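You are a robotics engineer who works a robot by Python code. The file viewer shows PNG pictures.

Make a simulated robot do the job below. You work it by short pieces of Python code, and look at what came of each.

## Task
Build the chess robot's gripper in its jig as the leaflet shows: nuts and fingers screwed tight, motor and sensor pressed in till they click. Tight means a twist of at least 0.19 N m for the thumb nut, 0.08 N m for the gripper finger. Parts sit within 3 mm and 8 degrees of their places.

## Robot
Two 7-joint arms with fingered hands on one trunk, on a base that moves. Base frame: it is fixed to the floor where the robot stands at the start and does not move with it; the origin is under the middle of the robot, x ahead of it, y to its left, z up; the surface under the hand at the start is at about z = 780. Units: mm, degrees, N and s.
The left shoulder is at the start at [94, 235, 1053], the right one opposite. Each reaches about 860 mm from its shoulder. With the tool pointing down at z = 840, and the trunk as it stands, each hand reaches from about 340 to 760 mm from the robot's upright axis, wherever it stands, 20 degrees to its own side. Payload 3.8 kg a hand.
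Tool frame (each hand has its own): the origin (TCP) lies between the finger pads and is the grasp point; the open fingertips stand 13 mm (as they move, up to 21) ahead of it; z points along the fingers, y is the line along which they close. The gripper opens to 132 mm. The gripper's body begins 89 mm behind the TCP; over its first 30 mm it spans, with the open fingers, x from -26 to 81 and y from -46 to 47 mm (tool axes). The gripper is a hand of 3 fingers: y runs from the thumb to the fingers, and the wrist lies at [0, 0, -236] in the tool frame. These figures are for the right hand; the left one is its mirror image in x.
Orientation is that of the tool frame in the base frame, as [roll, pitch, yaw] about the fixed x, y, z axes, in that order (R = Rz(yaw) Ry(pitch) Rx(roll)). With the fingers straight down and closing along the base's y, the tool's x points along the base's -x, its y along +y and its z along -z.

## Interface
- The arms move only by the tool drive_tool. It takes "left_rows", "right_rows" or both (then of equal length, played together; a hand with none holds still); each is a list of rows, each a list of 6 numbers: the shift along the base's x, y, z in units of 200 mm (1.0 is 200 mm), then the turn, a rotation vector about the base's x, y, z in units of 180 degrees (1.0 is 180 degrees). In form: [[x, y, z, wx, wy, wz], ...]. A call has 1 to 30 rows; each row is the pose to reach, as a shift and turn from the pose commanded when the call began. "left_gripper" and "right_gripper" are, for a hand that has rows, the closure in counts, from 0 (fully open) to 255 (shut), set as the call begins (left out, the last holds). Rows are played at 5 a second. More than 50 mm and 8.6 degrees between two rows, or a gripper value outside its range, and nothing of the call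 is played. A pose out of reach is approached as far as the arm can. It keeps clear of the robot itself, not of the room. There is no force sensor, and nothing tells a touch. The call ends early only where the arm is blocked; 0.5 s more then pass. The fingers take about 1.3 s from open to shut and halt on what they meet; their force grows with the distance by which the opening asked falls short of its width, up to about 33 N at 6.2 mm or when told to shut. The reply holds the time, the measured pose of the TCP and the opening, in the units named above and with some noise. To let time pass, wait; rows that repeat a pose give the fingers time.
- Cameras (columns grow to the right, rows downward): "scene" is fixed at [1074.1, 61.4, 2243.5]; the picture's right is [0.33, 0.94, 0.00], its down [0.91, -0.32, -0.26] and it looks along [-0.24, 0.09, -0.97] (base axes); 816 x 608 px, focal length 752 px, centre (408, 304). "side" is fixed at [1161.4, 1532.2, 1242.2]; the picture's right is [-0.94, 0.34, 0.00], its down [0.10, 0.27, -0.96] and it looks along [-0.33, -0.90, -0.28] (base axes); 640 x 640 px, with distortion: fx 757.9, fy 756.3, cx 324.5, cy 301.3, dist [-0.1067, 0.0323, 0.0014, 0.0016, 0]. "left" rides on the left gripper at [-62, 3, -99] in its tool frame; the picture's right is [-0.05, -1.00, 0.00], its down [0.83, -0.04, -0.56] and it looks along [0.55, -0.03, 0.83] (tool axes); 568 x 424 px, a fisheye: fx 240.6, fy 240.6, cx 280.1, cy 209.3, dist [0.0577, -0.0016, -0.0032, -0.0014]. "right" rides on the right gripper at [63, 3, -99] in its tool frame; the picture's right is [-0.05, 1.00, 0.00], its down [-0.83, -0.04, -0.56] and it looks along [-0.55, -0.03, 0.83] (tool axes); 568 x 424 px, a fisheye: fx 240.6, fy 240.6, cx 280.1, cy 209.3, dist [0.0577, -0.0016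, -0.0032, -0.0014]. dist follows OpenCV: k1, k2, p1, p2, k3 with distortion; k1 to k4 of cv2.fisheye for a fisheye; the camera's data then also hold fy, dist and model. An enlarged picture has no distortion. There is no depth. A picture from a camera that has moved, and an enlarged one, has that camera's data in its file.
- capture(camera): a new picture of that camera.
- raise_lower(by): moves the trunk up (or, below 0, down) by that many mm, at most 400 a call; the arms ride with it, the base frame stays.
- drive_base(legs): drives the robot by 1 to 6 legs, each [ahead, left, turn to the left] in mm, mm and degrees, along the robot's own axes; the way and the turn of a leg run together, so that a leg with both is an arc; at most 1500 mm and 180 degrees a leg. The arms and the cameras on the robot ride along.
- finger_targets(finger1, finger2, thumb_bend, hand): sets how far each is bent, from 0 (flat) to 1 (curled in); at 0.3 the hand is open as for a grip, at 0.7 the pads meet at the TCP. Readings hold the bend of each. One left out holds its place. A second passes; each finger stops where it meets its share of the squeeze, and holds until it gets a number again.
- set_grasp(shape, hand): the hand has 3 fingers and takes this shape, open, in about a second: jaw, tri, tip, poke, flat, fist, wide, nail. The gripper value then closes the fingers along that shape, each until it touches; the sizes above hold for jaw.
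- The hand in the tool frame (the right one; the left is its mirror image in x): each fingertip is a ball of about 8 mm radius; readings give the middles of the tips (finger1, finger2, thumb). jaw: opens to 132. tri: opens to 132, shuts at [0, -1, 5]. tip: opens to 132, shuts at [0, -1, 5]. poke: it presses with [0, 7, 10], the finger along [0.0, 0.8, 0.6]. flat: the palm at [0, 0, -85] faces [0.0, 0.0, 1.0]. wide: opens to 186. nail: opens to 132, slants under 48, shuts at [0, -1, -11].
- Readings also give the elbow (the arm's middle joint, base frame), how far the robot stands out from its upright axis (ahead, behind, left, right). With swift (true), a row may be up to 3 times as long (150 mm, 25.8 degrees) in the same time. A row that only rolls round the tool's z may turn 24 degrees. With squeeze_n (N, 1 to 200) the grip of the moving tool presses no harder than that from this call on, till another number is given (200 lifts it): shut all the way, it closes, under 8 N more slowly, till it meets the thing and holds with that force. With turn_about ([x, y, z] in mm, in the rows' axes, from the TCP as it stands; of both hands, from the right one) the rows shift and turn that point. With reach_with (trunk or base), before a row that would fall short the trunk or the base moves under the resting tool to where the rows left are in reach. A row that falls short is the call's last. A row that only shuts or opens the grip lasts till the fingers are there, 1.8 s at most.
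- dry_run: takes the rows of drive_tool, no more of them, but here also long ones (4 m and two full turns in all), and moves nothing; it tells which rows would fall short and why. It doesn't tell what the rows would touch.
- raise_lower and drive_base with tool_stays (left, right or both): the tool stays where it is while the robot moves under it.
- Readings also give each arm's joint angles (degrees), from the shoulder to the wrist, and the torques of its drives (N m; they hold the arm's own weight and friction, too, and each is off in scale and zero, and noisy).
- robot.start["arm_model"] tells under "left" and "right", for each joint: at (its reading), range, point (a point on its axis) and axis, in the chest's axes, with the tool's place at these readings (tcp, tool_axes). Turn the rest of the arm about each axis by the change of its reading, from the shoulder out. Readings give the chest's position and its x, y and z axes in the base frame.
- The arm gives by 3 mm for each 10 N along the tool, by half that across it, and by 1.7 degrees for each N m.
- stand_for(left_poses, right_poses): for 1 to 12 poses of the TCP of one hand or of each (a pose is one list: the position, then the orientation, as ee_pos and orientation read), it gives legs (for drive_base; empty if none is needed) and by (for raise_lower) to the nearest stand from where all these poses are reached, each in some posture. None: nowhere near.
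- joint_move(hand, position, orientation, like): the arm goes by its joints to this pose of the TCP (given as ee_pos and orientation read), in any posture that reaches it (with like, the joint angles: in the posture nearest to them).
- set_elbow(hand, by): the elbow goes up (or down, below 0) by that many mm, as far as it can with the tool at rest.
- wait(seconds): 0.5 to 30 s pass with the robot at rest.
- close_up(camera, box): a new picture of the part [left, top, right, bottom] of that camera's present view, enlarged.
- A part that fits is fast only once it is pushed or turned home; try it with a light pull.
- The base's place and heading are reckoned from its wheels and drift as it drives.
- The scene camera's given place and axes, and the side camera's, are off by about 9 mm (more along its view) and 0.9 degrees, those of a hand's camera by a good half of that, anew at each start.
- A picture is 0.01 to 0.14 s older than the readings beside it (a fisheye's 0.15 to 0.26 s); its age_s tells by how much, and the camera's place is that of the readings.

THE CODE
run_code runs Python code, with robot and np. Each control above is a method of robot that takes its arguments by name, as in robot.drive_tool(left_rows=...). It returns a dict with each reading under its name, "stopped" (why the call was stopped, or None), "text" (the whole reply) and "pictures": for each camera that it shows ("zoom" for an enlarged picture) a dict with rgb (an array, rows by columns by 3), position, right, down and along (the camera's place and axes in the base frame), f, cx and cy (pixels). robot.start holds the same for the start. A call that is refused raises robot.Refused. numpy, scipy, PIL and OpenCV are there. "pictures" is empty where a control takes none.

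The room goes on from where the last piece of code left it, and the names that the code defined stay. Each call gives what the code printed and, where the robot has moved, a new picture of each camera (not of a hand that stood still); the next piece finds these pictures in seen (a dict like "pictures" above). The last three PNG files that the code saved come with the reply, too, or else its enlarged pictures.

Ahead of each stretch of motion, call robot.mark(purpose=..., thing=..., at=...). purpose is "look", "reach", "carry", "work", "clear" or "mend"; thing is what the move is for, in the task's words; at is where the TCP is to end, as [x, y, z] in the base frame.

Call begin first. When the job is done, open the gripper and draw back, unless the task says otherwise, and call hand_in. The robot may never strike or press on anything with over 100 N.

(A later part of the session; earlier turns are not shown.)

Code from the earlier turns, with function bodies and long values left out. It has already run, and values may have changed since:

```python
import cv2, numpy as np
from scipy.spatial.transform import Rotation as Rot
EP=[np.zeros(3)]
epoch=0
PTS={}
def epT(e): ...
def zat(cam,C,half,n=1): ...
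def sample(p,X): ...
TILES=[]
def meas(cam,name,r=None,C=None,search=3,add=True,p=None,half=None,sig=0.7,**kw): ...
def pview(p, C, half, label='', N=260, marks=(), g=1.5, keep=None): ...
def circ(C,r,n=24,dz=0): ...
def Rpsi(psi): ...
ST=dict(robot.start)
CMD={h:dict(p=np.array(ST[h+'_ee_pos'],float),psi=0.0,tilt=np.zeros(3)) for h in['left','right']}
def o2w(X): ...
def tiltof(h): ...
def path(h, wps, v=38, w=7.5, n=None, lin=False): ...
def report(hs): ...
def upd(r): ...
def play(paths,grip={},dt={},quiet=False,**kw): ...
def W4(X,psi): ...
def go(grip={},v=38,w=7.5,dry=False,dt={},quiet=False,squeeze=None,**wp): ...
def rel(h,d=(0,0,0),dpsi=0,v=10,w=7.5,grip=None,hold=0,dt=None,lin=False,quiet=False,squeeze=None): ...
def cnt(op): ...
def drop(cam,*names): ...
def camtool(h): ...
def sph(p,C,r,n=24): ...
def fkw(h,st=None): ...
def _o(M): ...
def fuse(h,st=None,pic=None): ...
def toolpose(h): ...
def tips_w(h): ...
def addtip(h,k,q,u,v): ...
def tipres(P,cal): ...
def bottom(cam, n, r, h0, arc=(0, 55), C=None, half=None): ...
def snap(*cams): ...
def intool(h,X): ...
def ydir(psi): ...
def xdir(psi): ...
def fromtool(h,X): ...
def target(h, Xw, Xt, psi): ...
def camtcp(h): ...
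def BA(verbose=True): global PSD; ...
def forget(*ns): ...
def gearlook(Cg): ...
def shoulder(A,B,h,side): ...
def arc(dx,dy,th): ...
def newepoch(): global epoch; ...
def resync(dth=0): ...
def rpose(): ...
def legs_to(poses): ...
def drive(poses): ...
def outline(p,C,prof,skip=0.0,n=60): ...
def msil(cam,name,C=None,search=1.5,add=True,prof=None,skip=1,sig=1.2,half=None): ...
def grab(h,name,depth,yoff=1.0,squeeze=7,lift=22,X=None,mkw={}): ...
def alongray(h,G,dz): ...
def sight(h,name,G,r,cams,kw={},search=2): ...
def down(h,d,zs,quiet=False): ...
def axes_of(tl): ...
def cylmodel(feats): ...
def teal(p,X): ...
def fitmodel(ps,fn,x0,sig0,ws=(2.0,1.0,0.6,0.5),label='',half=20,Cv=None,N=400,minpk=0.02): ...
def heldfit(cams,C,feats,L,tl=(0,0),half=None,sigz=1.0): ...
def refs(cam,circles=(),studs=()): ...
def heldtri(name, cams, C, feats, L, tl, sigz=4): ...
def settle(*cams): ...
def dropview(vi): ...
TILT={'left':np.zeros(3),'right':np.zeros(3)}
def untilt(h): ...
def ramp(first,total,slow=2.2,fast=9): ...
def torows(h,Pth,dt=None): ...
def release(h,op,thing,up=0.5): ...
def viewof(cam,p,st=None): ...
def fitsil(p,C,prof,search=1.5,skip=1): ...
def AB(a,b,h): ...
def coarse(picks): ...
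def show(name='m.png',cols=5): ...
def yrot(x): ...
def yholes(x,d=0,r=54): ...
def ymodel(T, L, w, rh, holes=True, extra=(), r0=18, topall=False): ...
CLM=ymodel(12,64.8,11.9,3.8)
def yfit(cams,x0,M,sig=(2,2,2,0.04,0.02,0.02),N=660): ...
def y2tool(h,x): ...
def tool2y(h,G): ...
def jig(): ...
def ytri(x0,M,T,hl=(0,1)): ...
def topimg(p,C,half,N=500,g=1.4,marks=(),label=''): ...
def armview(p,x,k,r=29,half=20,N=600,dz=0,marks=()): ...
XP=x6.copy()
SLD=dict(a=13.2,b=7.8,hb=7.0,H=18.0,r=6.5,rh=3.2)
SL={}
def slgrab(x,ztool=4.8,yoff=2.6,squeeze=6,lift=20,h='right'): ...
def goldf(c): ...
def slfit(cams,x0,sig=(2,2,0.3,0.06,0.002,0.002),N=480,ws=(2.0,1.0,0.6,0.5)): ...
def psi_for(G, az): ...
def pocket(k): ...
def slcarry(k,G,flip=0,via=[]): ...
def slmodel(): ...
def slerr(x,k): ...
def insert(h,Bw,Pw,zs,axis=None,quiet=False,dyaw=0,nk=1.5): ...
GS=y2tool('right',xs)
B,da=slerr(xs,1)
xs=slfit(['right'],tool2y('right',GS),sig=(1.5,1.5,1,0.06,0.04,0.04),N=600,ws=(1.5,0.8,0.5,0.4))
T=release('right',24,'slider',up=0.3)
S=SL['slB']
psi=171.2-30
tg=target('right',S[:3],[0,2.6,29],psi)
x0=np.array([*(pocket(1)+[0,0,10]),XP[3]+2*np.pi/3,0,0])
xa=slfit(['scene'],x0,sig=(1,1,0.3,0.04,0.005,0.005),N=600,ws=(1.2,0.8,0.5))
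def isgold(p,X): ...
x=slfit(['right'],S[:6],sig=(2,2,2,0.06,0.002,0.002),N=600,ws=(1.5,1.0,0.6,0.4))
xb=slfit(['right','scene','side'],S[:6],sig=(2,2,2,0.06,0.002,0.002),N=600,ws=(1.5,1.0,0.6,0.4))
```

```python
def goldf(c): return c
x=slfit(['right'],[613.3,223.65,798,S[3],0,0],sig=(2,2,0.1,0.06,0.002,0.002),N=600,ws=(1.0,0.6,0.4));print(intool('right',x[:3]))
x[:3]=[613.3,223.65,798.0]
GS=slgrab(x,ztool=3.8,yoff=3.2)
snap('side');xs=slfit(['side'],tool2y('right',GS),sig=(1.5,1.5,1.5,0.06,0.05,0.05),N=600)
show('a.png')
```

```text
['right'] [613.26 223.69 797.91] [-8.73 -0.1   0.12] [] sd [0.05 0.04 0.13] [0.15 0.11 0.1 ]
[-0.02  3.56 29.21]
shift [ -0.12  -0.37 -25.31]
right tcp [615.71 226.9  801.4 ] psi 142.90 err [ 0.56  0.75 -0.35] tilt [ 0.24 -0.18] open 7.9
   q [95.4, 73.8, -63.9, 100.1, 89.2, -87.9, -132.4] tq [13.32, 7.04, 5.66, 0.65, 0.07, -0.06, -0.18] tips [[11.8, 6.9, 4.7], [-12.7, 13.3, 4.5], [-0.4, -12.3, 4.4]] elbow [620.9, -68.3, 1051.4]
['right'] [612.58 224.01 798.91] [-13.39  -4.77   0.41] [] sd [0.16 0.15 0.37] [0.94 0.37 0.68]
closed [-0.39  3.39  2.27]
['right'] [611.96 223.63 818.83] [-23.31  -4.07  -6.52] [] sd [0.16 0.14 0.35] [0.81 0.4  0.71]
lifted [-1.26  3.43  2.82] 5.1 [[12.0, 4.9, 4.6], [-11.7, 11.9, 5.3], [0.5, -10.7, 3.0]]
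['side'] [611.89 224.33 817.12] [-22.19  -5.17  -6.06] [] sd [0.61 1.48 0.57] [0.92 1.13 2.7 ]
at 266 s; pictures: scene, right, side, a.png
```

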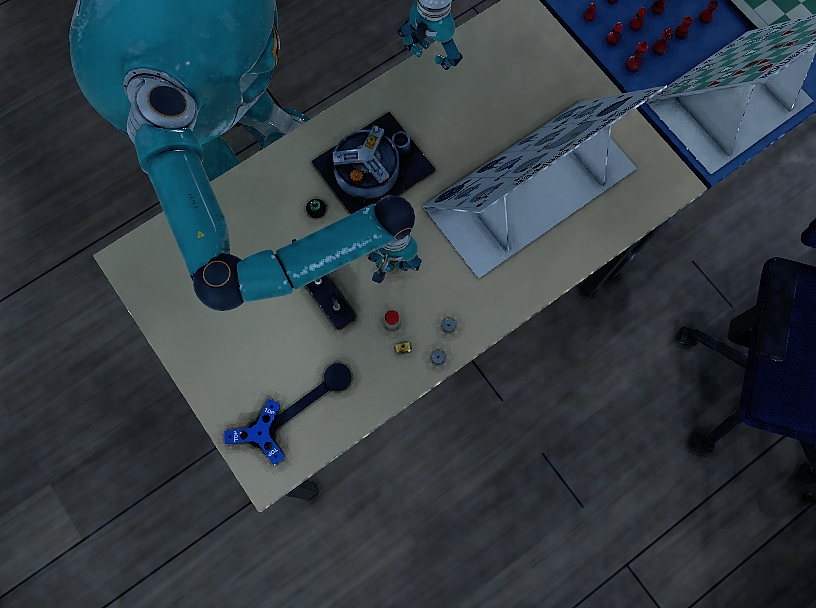

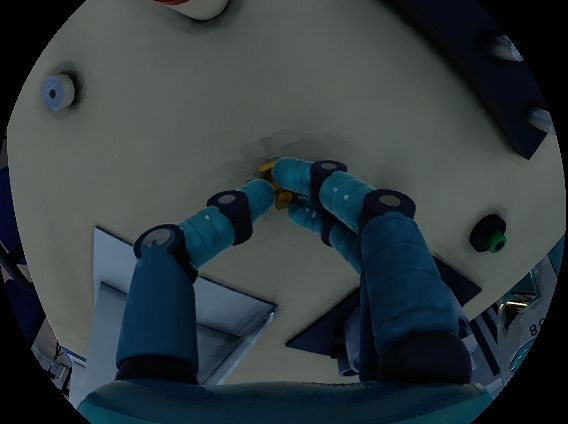

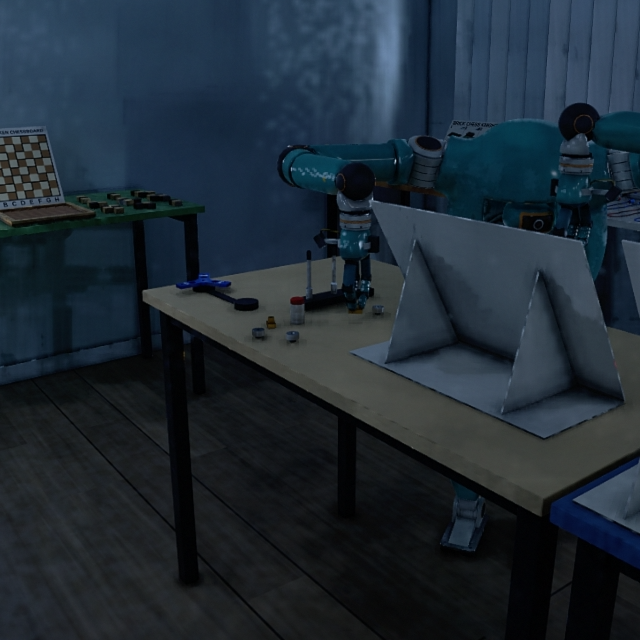

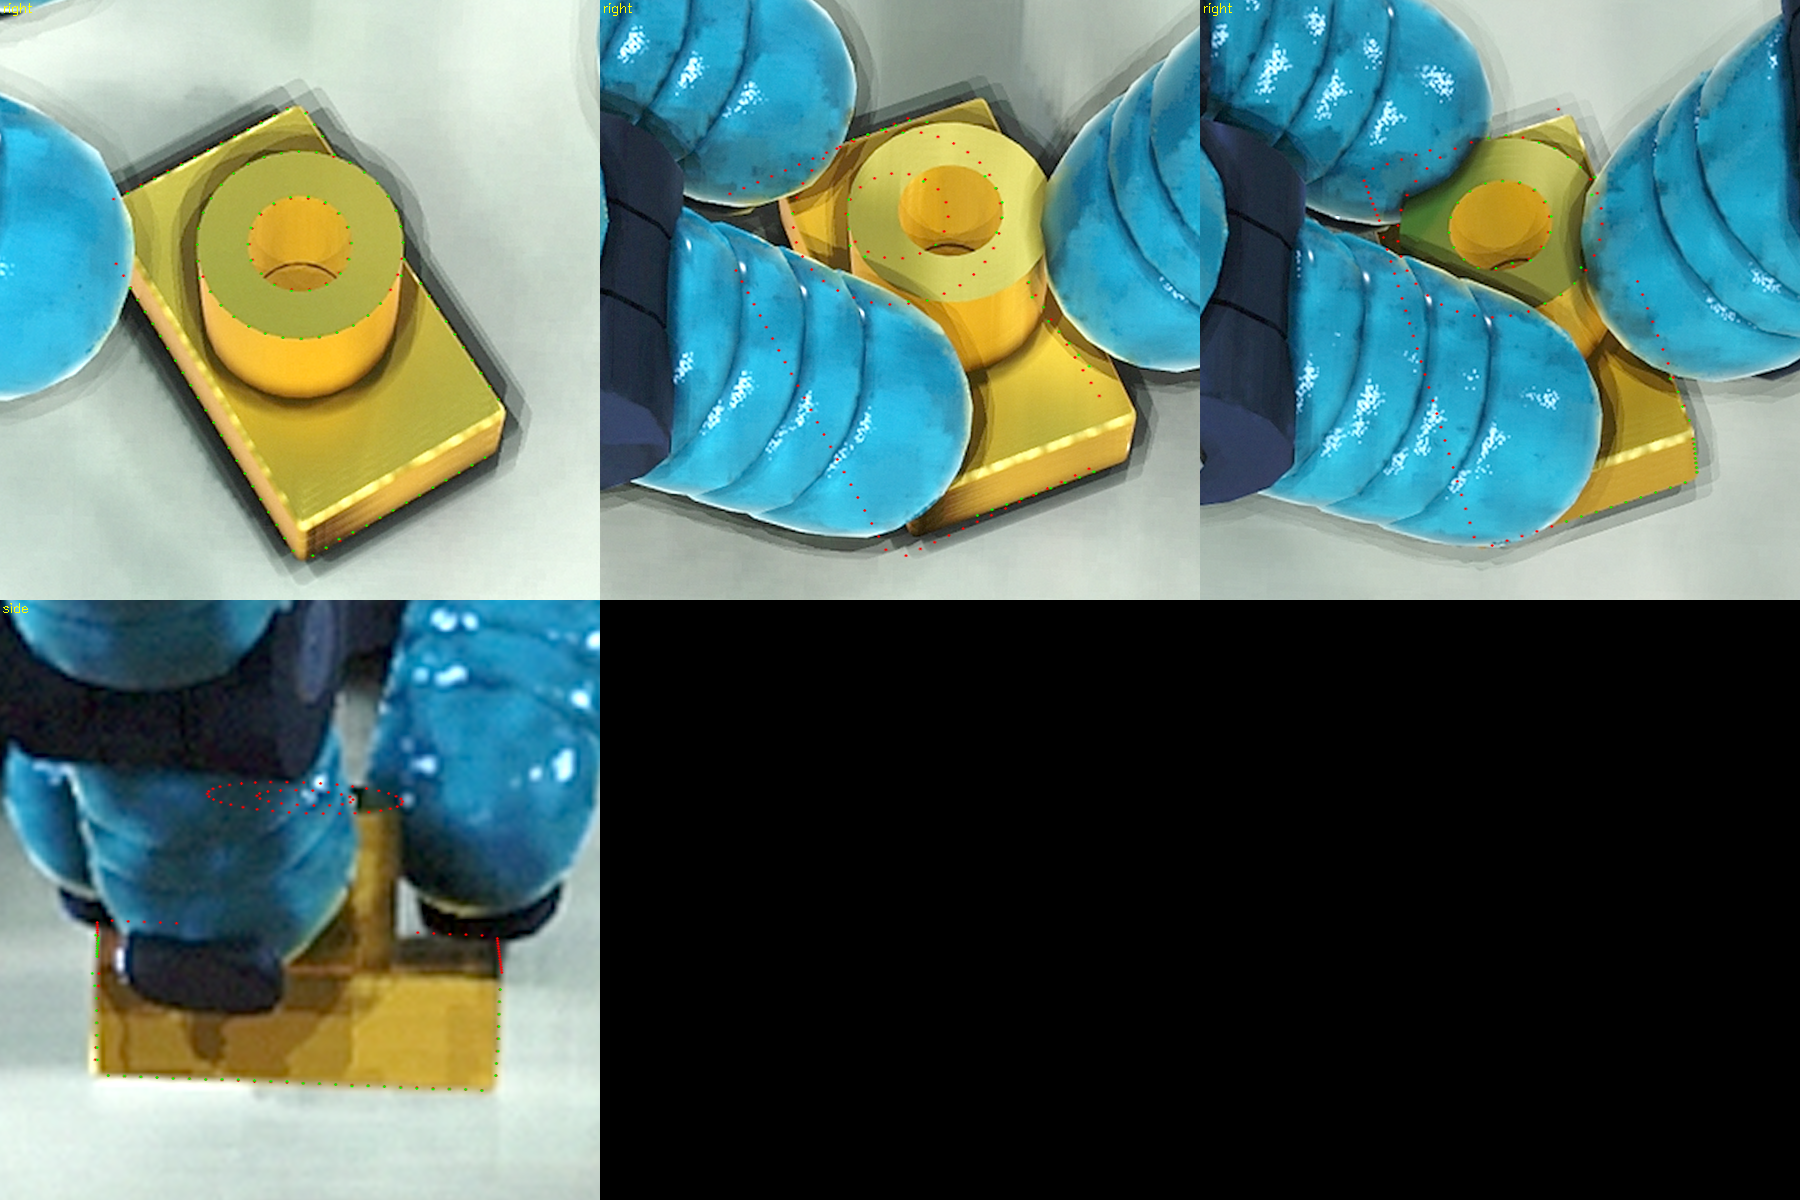

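```python
settle('right','side','left')
xs=slfit(['right'],tool2y('right',GS),sig=(1.5,1.5,1.5,0.06,0.05,0.05),N=600,ws=(1.2,0.8,0.5,0.4));print(y2tool('right',xs)[0],GS[0],ST['right_fingertips'])
xs=slfit(['right','side'],xs,sig=(1.5,1.5,1.5,0.06,0.05,0.05),N=600,ws=(1.2,0.8,0.5,0.4));print(y2tool('right',xs)[0])
pview(zat('left',xs[:3],25,n=3),xs[:3]-[0,0,9],20,'left',N=600)
show('a.png')
```

```text
['right'] [610.96 224.75 816.68] [-23.56  -5.56  -5.85] [] sd [0.13 0.12 0.28] [0.5  0.47 0.52]
[-2.77  3.32  4.96] [-1.26  3.43  2.82] [[12.0, 4.9, 4.6], [-11.7, 11.9, 5.3], [0.5, -10.7, 3.0]]
['right', 'side'] [611.34 224.47 817.39] [-23.81  -4.63  -5.61] [] sd [0.06 0.04 0.06] [0.43 0.27 0.47]
[-2.3   3.29  4.25]
at 266 s; pictures: scene, side, a.png
```

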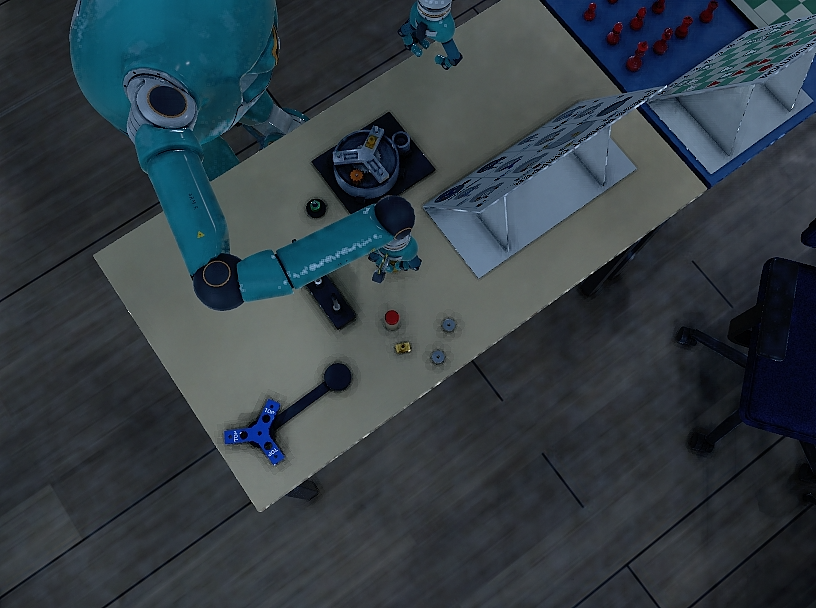

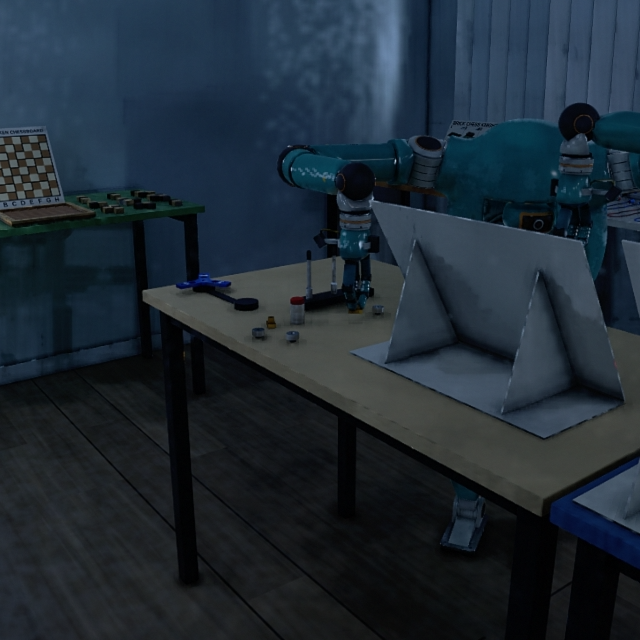

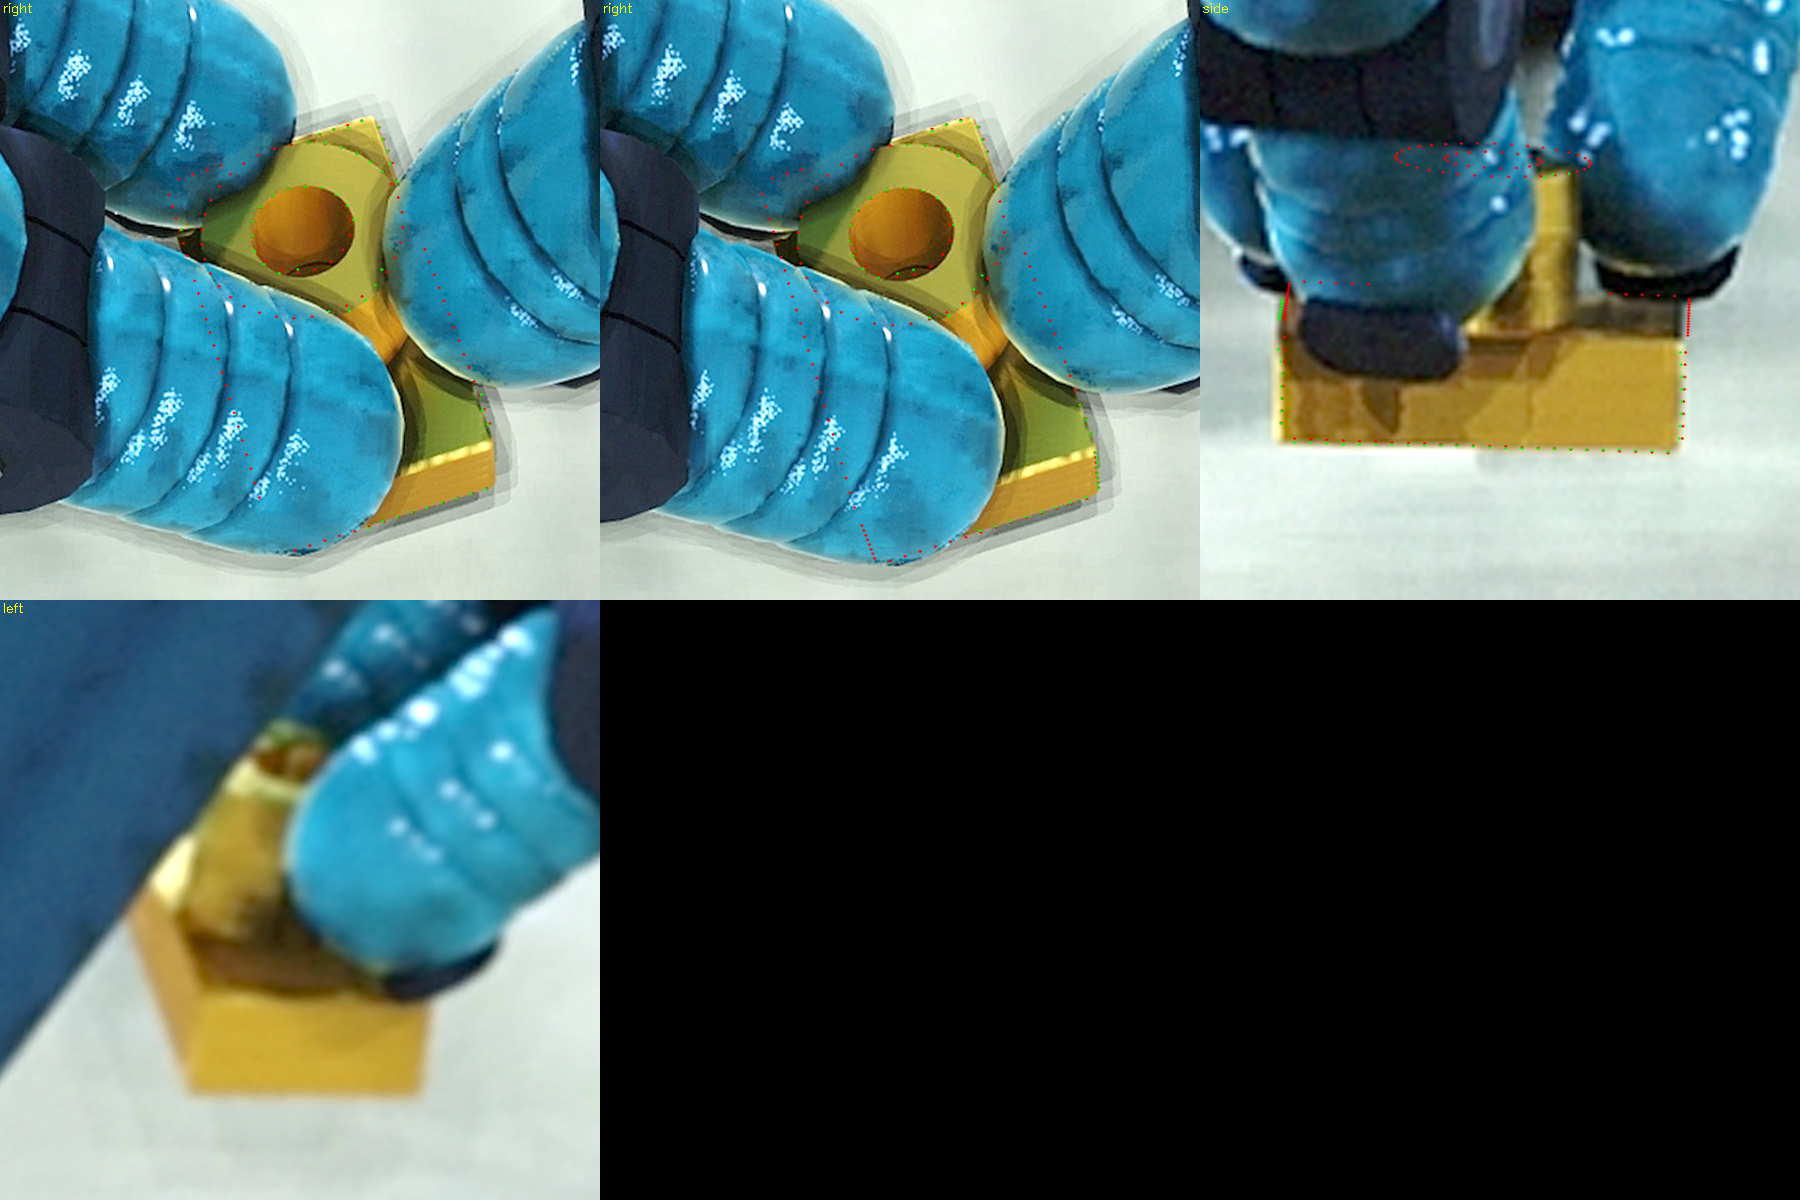

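```python
def plan_held(h,x,Bpart,Pw,dyaw):
    # pose that stands the held part (pose x) upright, turns it by dyaw and puts its point Bpart at Pw
    t,R=toolpose(h);Re,_=epT(EP[epoch]);n=yrot(x)[:,2];w=np.array([n[1],-n[0],0.]);Q=Rot.from_euler('z',dyaw,degrees=True)*Rot.from_rotvec(w)
    B=x[:3]+yrot(x)@np.array(Bpart,float);T=np.array(Pw)-Q.apply(B-t)
    return [*T,CMD[h]['psi']+EP[epoch][2]+dyaw],np.degrees(Re.T@w)
def lean(h,w):
    TILT[h]=TILT[h]+Rpsi(CMD[h]['psi']).inv().apply(w);return {h:w}
GS=y2tool('right',xs);dy=np.degrees(XP[3]-xs[3]);print(dy)
tg,w=plan_held('right',xs,[0,0,-SLD['H']],pocket(0)+[0,0,5],dy);print(tg,w);T=o2w(CMD['right']['p']);p0=CMD['right']['psi']+EP[epoch][2]
go(right=[[T[0]-10,T[1]+1,870,p0+3],[T[0]-70,T[1]+8,910,p0+15],[tg[0]+28,tg[1]-2,915,tg[3]-3],[tg[0]+1,tg[1],903,tg[3]],tg],v=32,dt=lean('right',w))
settle('right','left')
refs('right',['pinseat'],['stA']);refs('left',['cup'],['stB']);show('a.png',5)
xs=slfit(['right'],tool2y('right',GS),sig=(1.5,1.5,1,0.06,0.04,0.04),N=600,ws=(1.5,0.8,0.5,0.4));print(y2tool('right',xs)[0],GS[0])
xl=slfit(['left'],xs,sig=(1.5,1.5,1,0.06,0.04,0.04),N=600,ws=(1.5,0.8,0.5,0.4))
show('b.png')
```

```text
40.431024030574044
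[np.float64(419.3289820743736), np.float64(256.6831440107126), np.float64(882.8262511274582), np.float64(181.63102403057403)] [-5.75  4.42  0.  ]
right tcp [416.82 256.58 883.3 ] psi 183.82 err [-2.5  -0.19  0.47] tilt [ 0.27 -7.08] open 3.7
   q [117.1, 56.5, -70.3, 112.1, 103.7, -98.1, -138.7] tq [14.23, 4.6, 5.88, -0.38, 0.13, -0.05, -0.12] tips [[11.9, 3.8, 3.7], [-11.7, 11.0, 5.6], [-0.3, -9.9, 3.0]] elbow [587.1, 50.6, 1099.7]
['right'] [416.64 252.29 878.73] [16.1   0.78 -0.19] [] sd [0.22 0.07 0.32] [0.3  0.4  0.48]
[-2.2   3.5   4.36] [-2.3   3.29  4.25]
['left'] [419.87 248.4  877.07] [14.83  2.22  0.78] [] sd [0.4  0.54 0.4 ] [0.51 0.32 0.5 ]
at 269 s; pictures: scene, right, side, a.png, b.png
```

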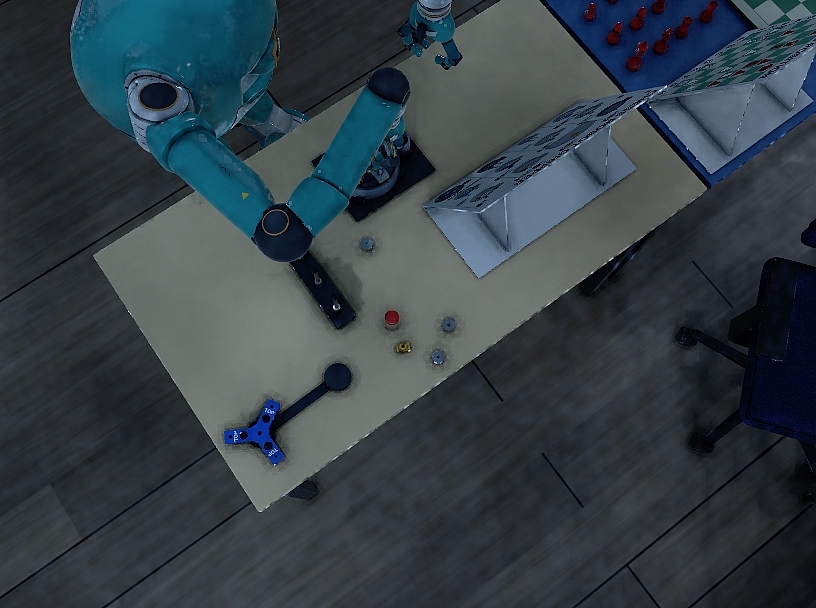

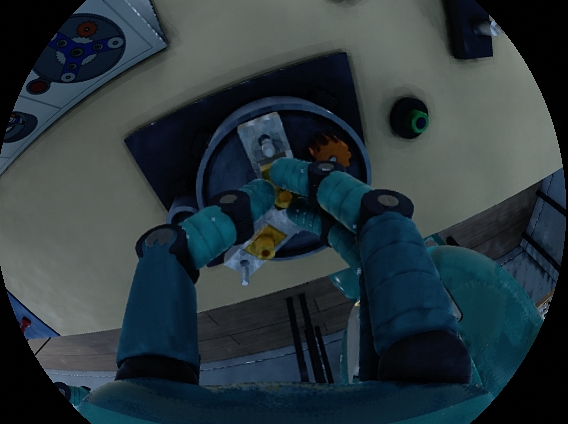

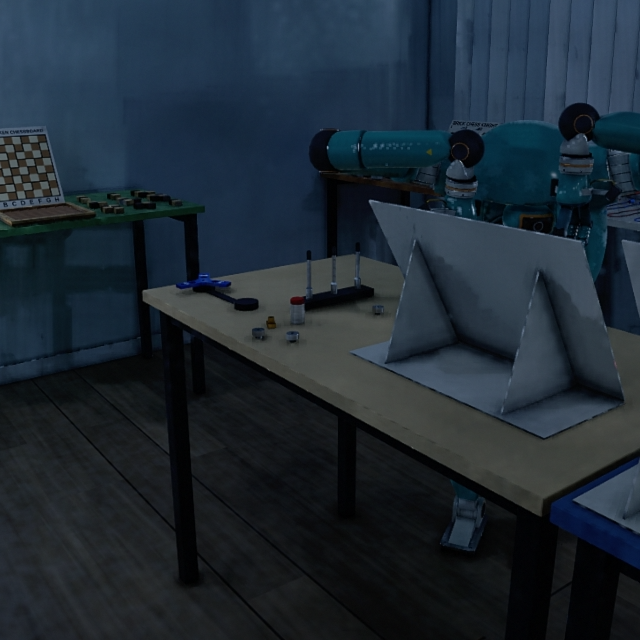

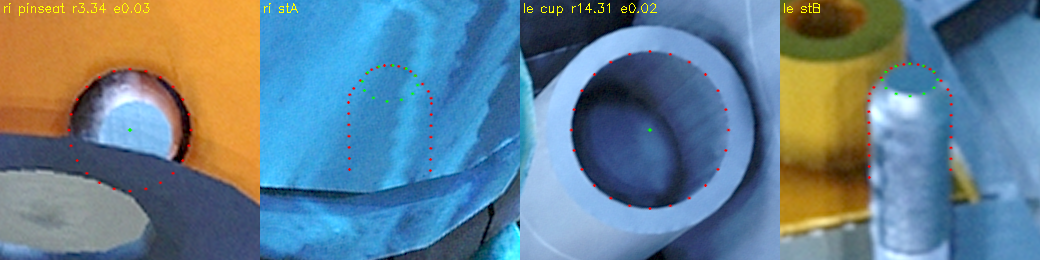

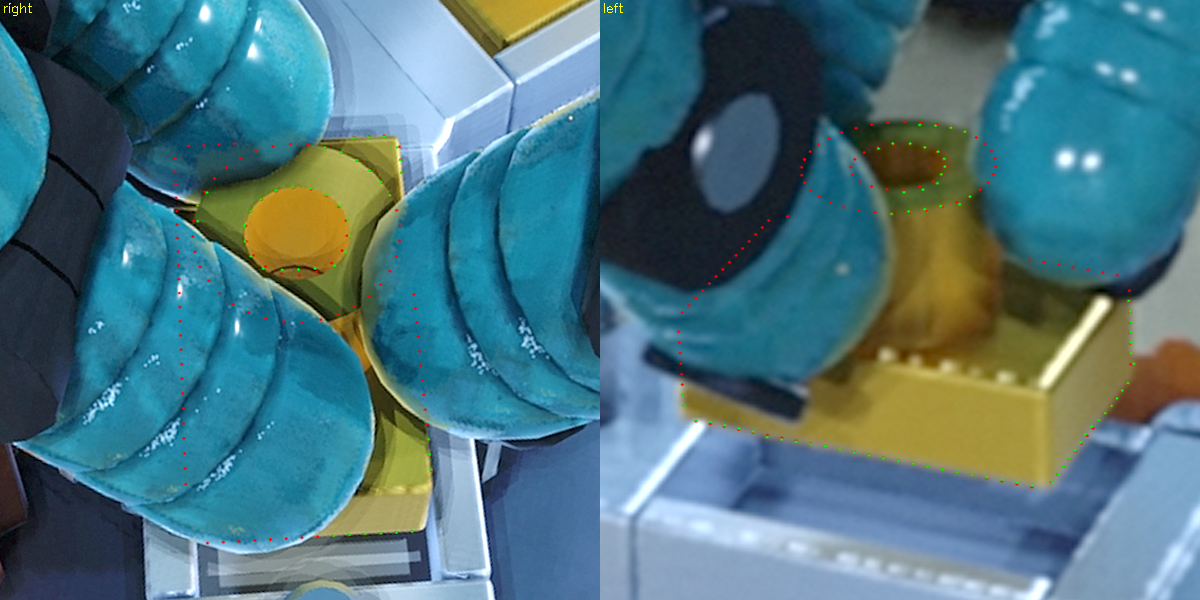

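```python
drop('right','stA');refs('right',['sensor'],['stB','stC']);refs('left',[],['stA']);BA(False);show('a.png',5)
xs=slfit(['right'],tool2y('right',GS),sig=(1.5,1.5,1,0.06,0.04,0.04),N=600,ws=(1.2,0.8,0.5,0.4));TILES.clear()
xs=slfit(['right','left'],xs,sig=(1.5,1.5,1,0.06,0.04,0.04),N=600,ws=(1.2,0.8,0.5,0.4));print(y2tool('right',xs)[0]);slerr(xs,0)
C1,r=meas('right','sl1',r=6.5,C=pocket(1)+[0,0,10],search=1.5,add=False);C2,r2=meas('left','sl1',r=6.5,C=pocket(1)+[0,0,10],search=1.5,add=False);print(C1-pocket(1),r,C2-pocket(1),r2)
show('b.png')
xp_r=yfit(['right'],XP,CLM);xp_l=yfit(['left'],XP,CLM);print(XP[:3],np.degrees(XP[3]));TILES.clear()
```

```text
['right'] [417.15 252.19 879.69] [16.26  2.05  0.61] [] sd [0.33 0.08 0.51] [0.31 0.54 0.49]
['right', 'left'] [417.26 252.27 879.87] [16.31  1.98  0.97] [] sd [0.04 0.04 0.03] [0.24 0.22 0.31]
[-1.44  3.42  3.28]
radial,side,up [-0.72 -0.68  5.86] yaw -0.31366411666483884 lean [1.98 0.97]
[-0.83  0.04 10.  ] 6.4676972121696314 [-1.1   0.21 10.  ] 6.3086555128726935
['right'] [388.61 243.93 855.99] [17.07 -0.73 -1.06] sd [0.06 0.03 0.14] [0.04 0.16 0.11]
['left'] [388.82 243.73 855.81] [16.9  -0.15 -0.03] sd [0.11 0.17 0.14] [0.04 0.06 0.04]
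[388.83 244.37 856.11] 16.625766803338028
at 269 s; pictures: a.png, b.png
```

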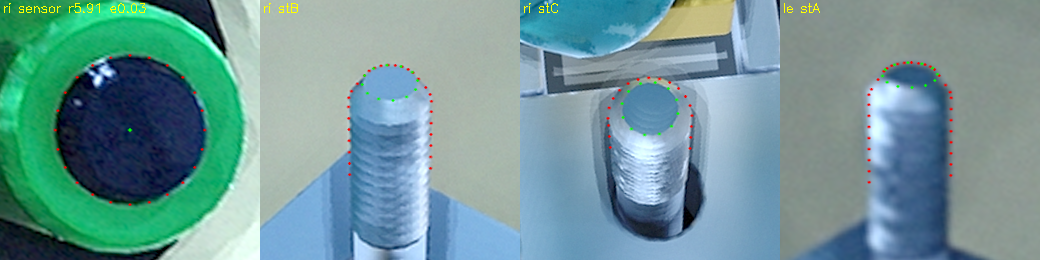

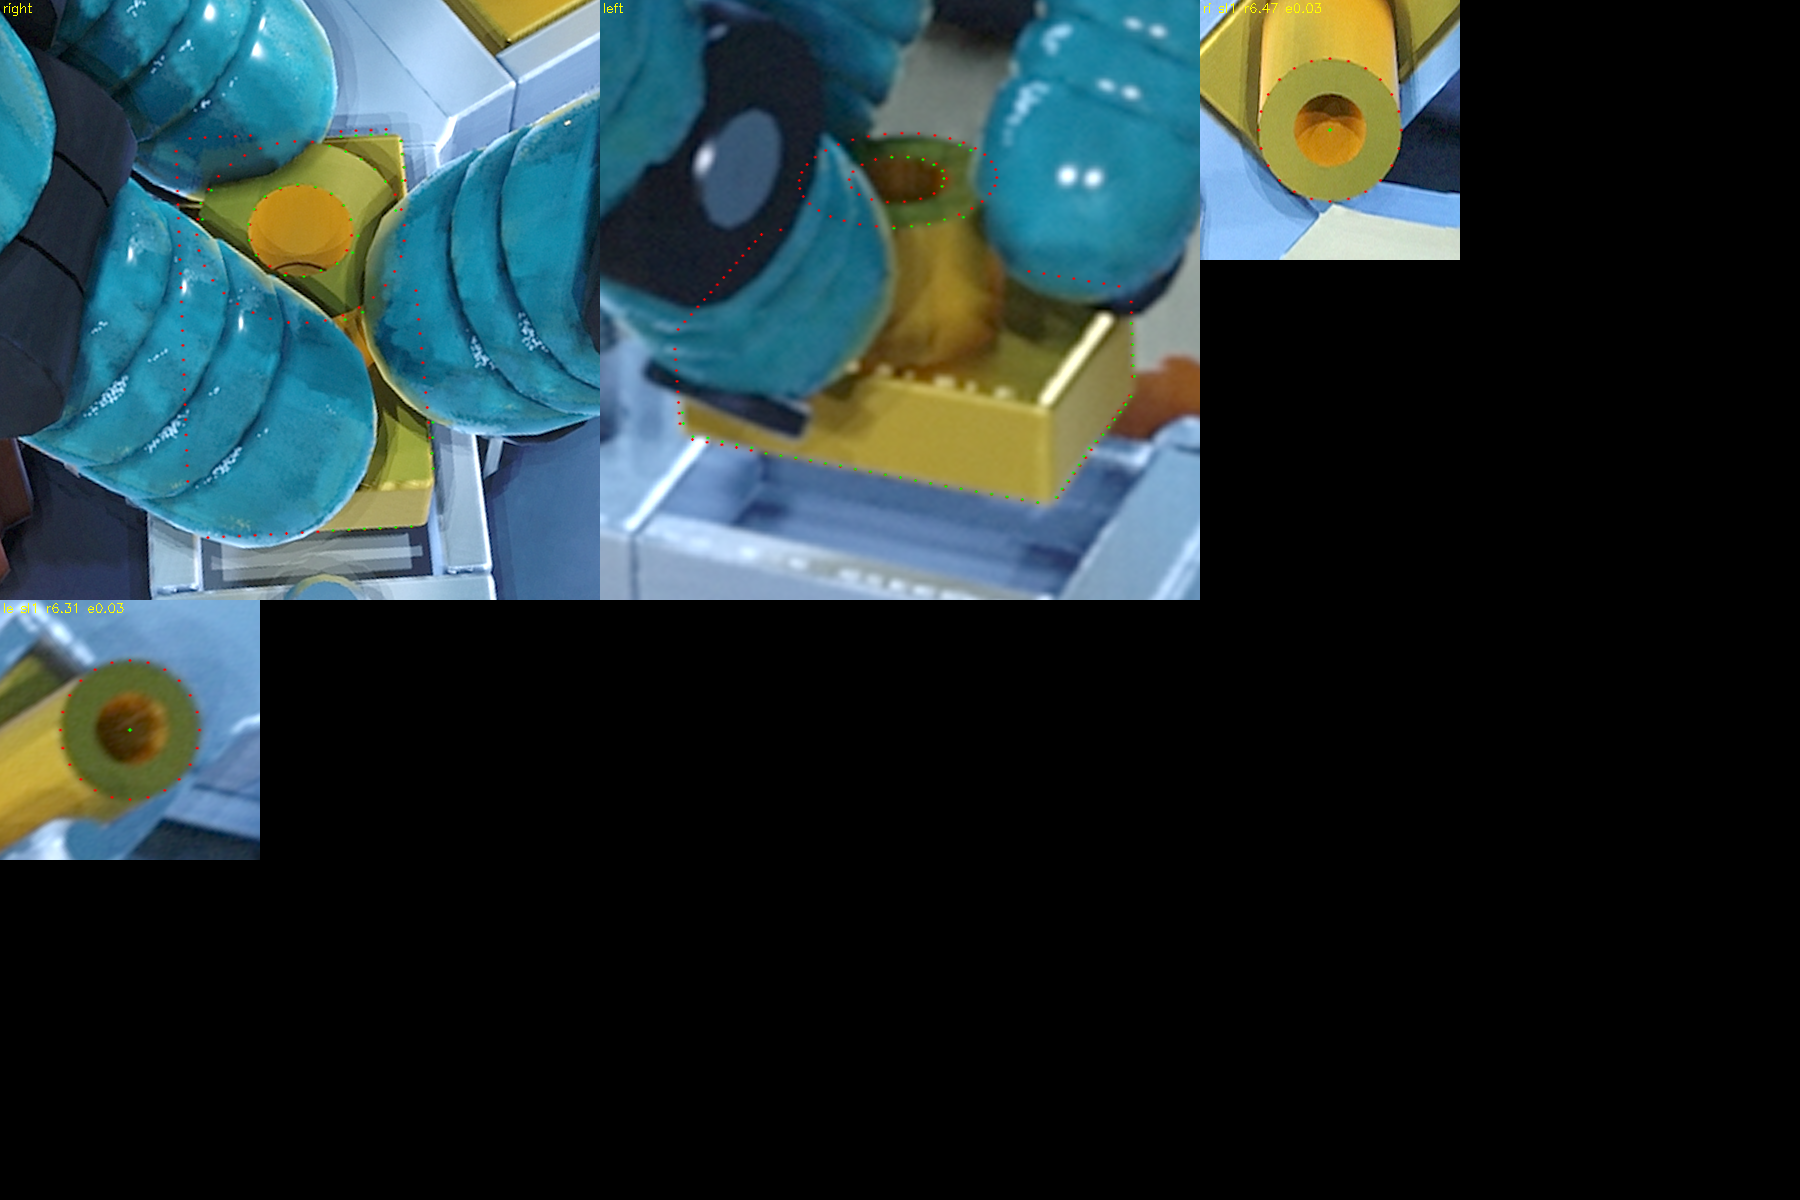

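```python
XP=np.array([388.72,243.88,856.05,np.radians(16.92),0,0])
GS=y2tool('right',xs);B,da=slerr(xs,0)
insert('right',B,pocket(0),[0.4,1.4,3.2,5.2,7.2,9.2,10.6,11.2],axis=yrot(xs)[:,2]*[0.7,0.7,1],dyaw=-da)
settle('right','left')
xs=slfit(['right'],tool2y('right',GS),sig=(1.5,1.5,1,0.06,0.04,0.04),N=600,ws=(1.5,0.8,0.5,0.4));print(y2tool('right',xs)[0],GS[0]);slerr(xs,0)
pview(zat('left',xs[:3],25),xs[:3]-[0,0,6],25,'left',N=600)
show('b.png')
```

```text
radial,side,up [-0.48 -0.39  5.93] yaw -0.6078973133268164 lean [1.98 0.97]
right tcp [419.84 256.86 871.8 ] psi 183.92 err [ 0.71 -0.06  0.17] tilt [ 1.97 -6.66] open 3.7
   q [116.5, 55.8, -71.2, 113.0, 101.3, -97.7, -138.1] tq [15.02, 3.58, 5.53, -0.04, 0.07, -0.13, -0.08] tips [[11.9, 3.8, 3.7], [-11.7, 11.0, 5.6], [-0.3, -9.9, 3.0]] elbow [585.8, 50.4, 1094.0]
['right'] [419.01 253.31 870.25] [16.8  -0.43  0.57] [] sd [0.45 0.11 0.76] [0.27 0.33 0.38]
[-0.41  3.43  1.59] [-1.44  3.42  3.28]
radial,side,up [ 2.26 -0.   -3.7 ] yaw -0.12349626653649182 lean [-0.43  0.57]
at 272 s; pictures: scene, right, side, b.png
```

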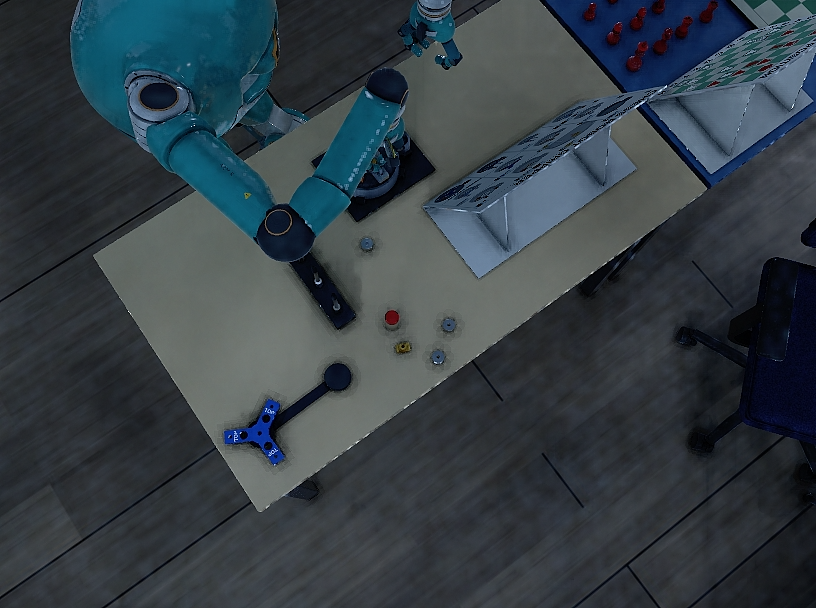

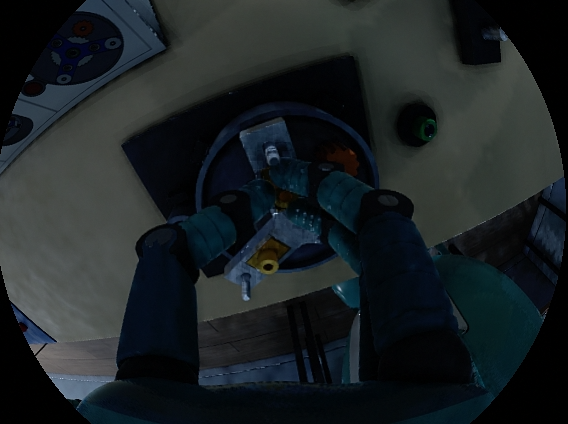

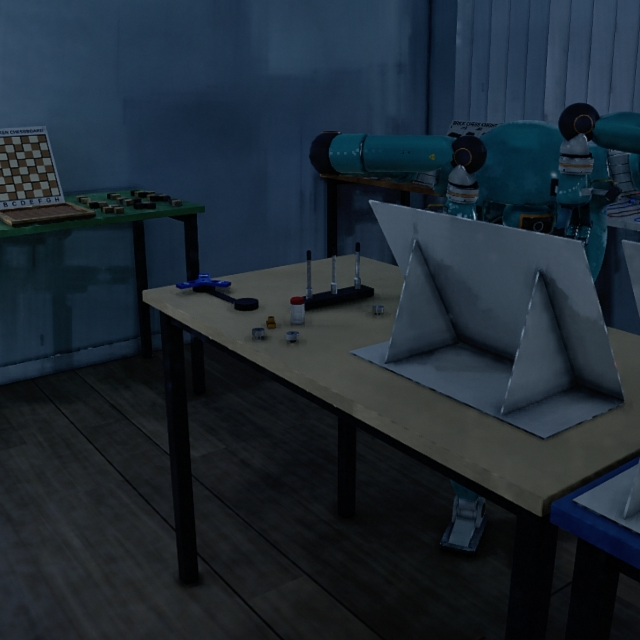

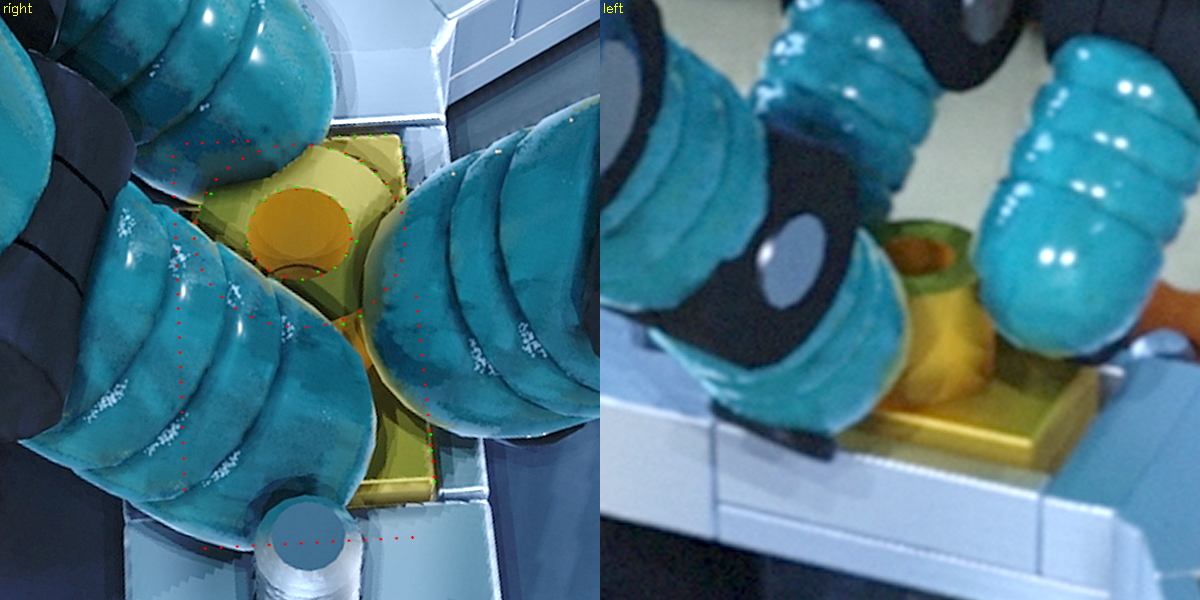

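```python
T=release('right',24,'second slider',up=0.3);p0=CMD['right']['psi']+EP[epoch][2]
rel('right',[0,0,30],v=18,quiet=True)
S=SL['slC'];psi=43
robot.mark(purpose='reach',thing='third slider',at=[S[0],S[1],803])
tg=target('right',S[:3],[0,3,29],psi)
go(right=[[T[0]+25,T[1]-3,915,p0-10],[620,215,922,105],[tg[0]-25,tg[1],890,psi+10],[tg[0]-1,tg[1],858,psi],tg],dt=untilt('right'),v=38,w=8.2)
settle('right','left','scene')
x=slfit(['right'],[*S[:2],798,S[3],0,0],sig=(2,2,0.1,0.06,0.002,0.002),N=600,ws=(2,1.2,0.6,0.4));print(intool('right',x[:3]))
print(meas('right','slC',r=6.5,pol=0,search=1.5,add=False,C=x[:3]))
for k in [0,1]:
    C1,r=meas('scene','sl1',r=6.5,C=pocket(k)+[0,0,10],search=1.5,add=False);C2,r2=meas('left','sl1',r=6.5,C=pocket(k)+[0,0,10],search=1.5,add=False);print(C1-pocket(k),r,C2-pocket(k),r2)
pview(zat('left',XP[:3],55),XP[:3],50,'left',N=600)
print(intool('right',PTS['motor']))
show('b.png',3)
```

```text
right tcp [777.25 185.29 825.8 ] psi 45.10 err [ 1.34 -0.53 -1.06] tilt [ 0.   -0.14] open 23.7
   q [106.2, 77.4, -77.8, 69.4, 98.3, -85.5, -66.8] tq [13.23, 7.14, 5.74, -0.45, -0.06, 0.02, -0.04] tips [[12.0, 19.6, 4.0], [-12.9, 19.8, 5.4], [0.2, -20.6, 3.6]] elbow [623.0, -73.1, 1082.0]
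['right'] [774.46 188.58 796.99] [81.51  0.09  0.16] [] sd [0.06 0.06 0.19] [0.17 0.1  0.13]
[-1.02  3.71 29.19]
(array([774.48, 188.6 , 796.99]), np.float64(6.530282191964095))
[ 0.56  0.42 10.  ] 6.428212577514209 [ 0.45  0.33 10.  ] 6.3612326884814365
[-0.7   0.63 10.  ] 6.441761699120025 [-0.68  0.47 10.  ] 6.353327382694969
[42.16 38.77 -2.  ]
at 280 s; pictures: scene, right, side, b.png
```

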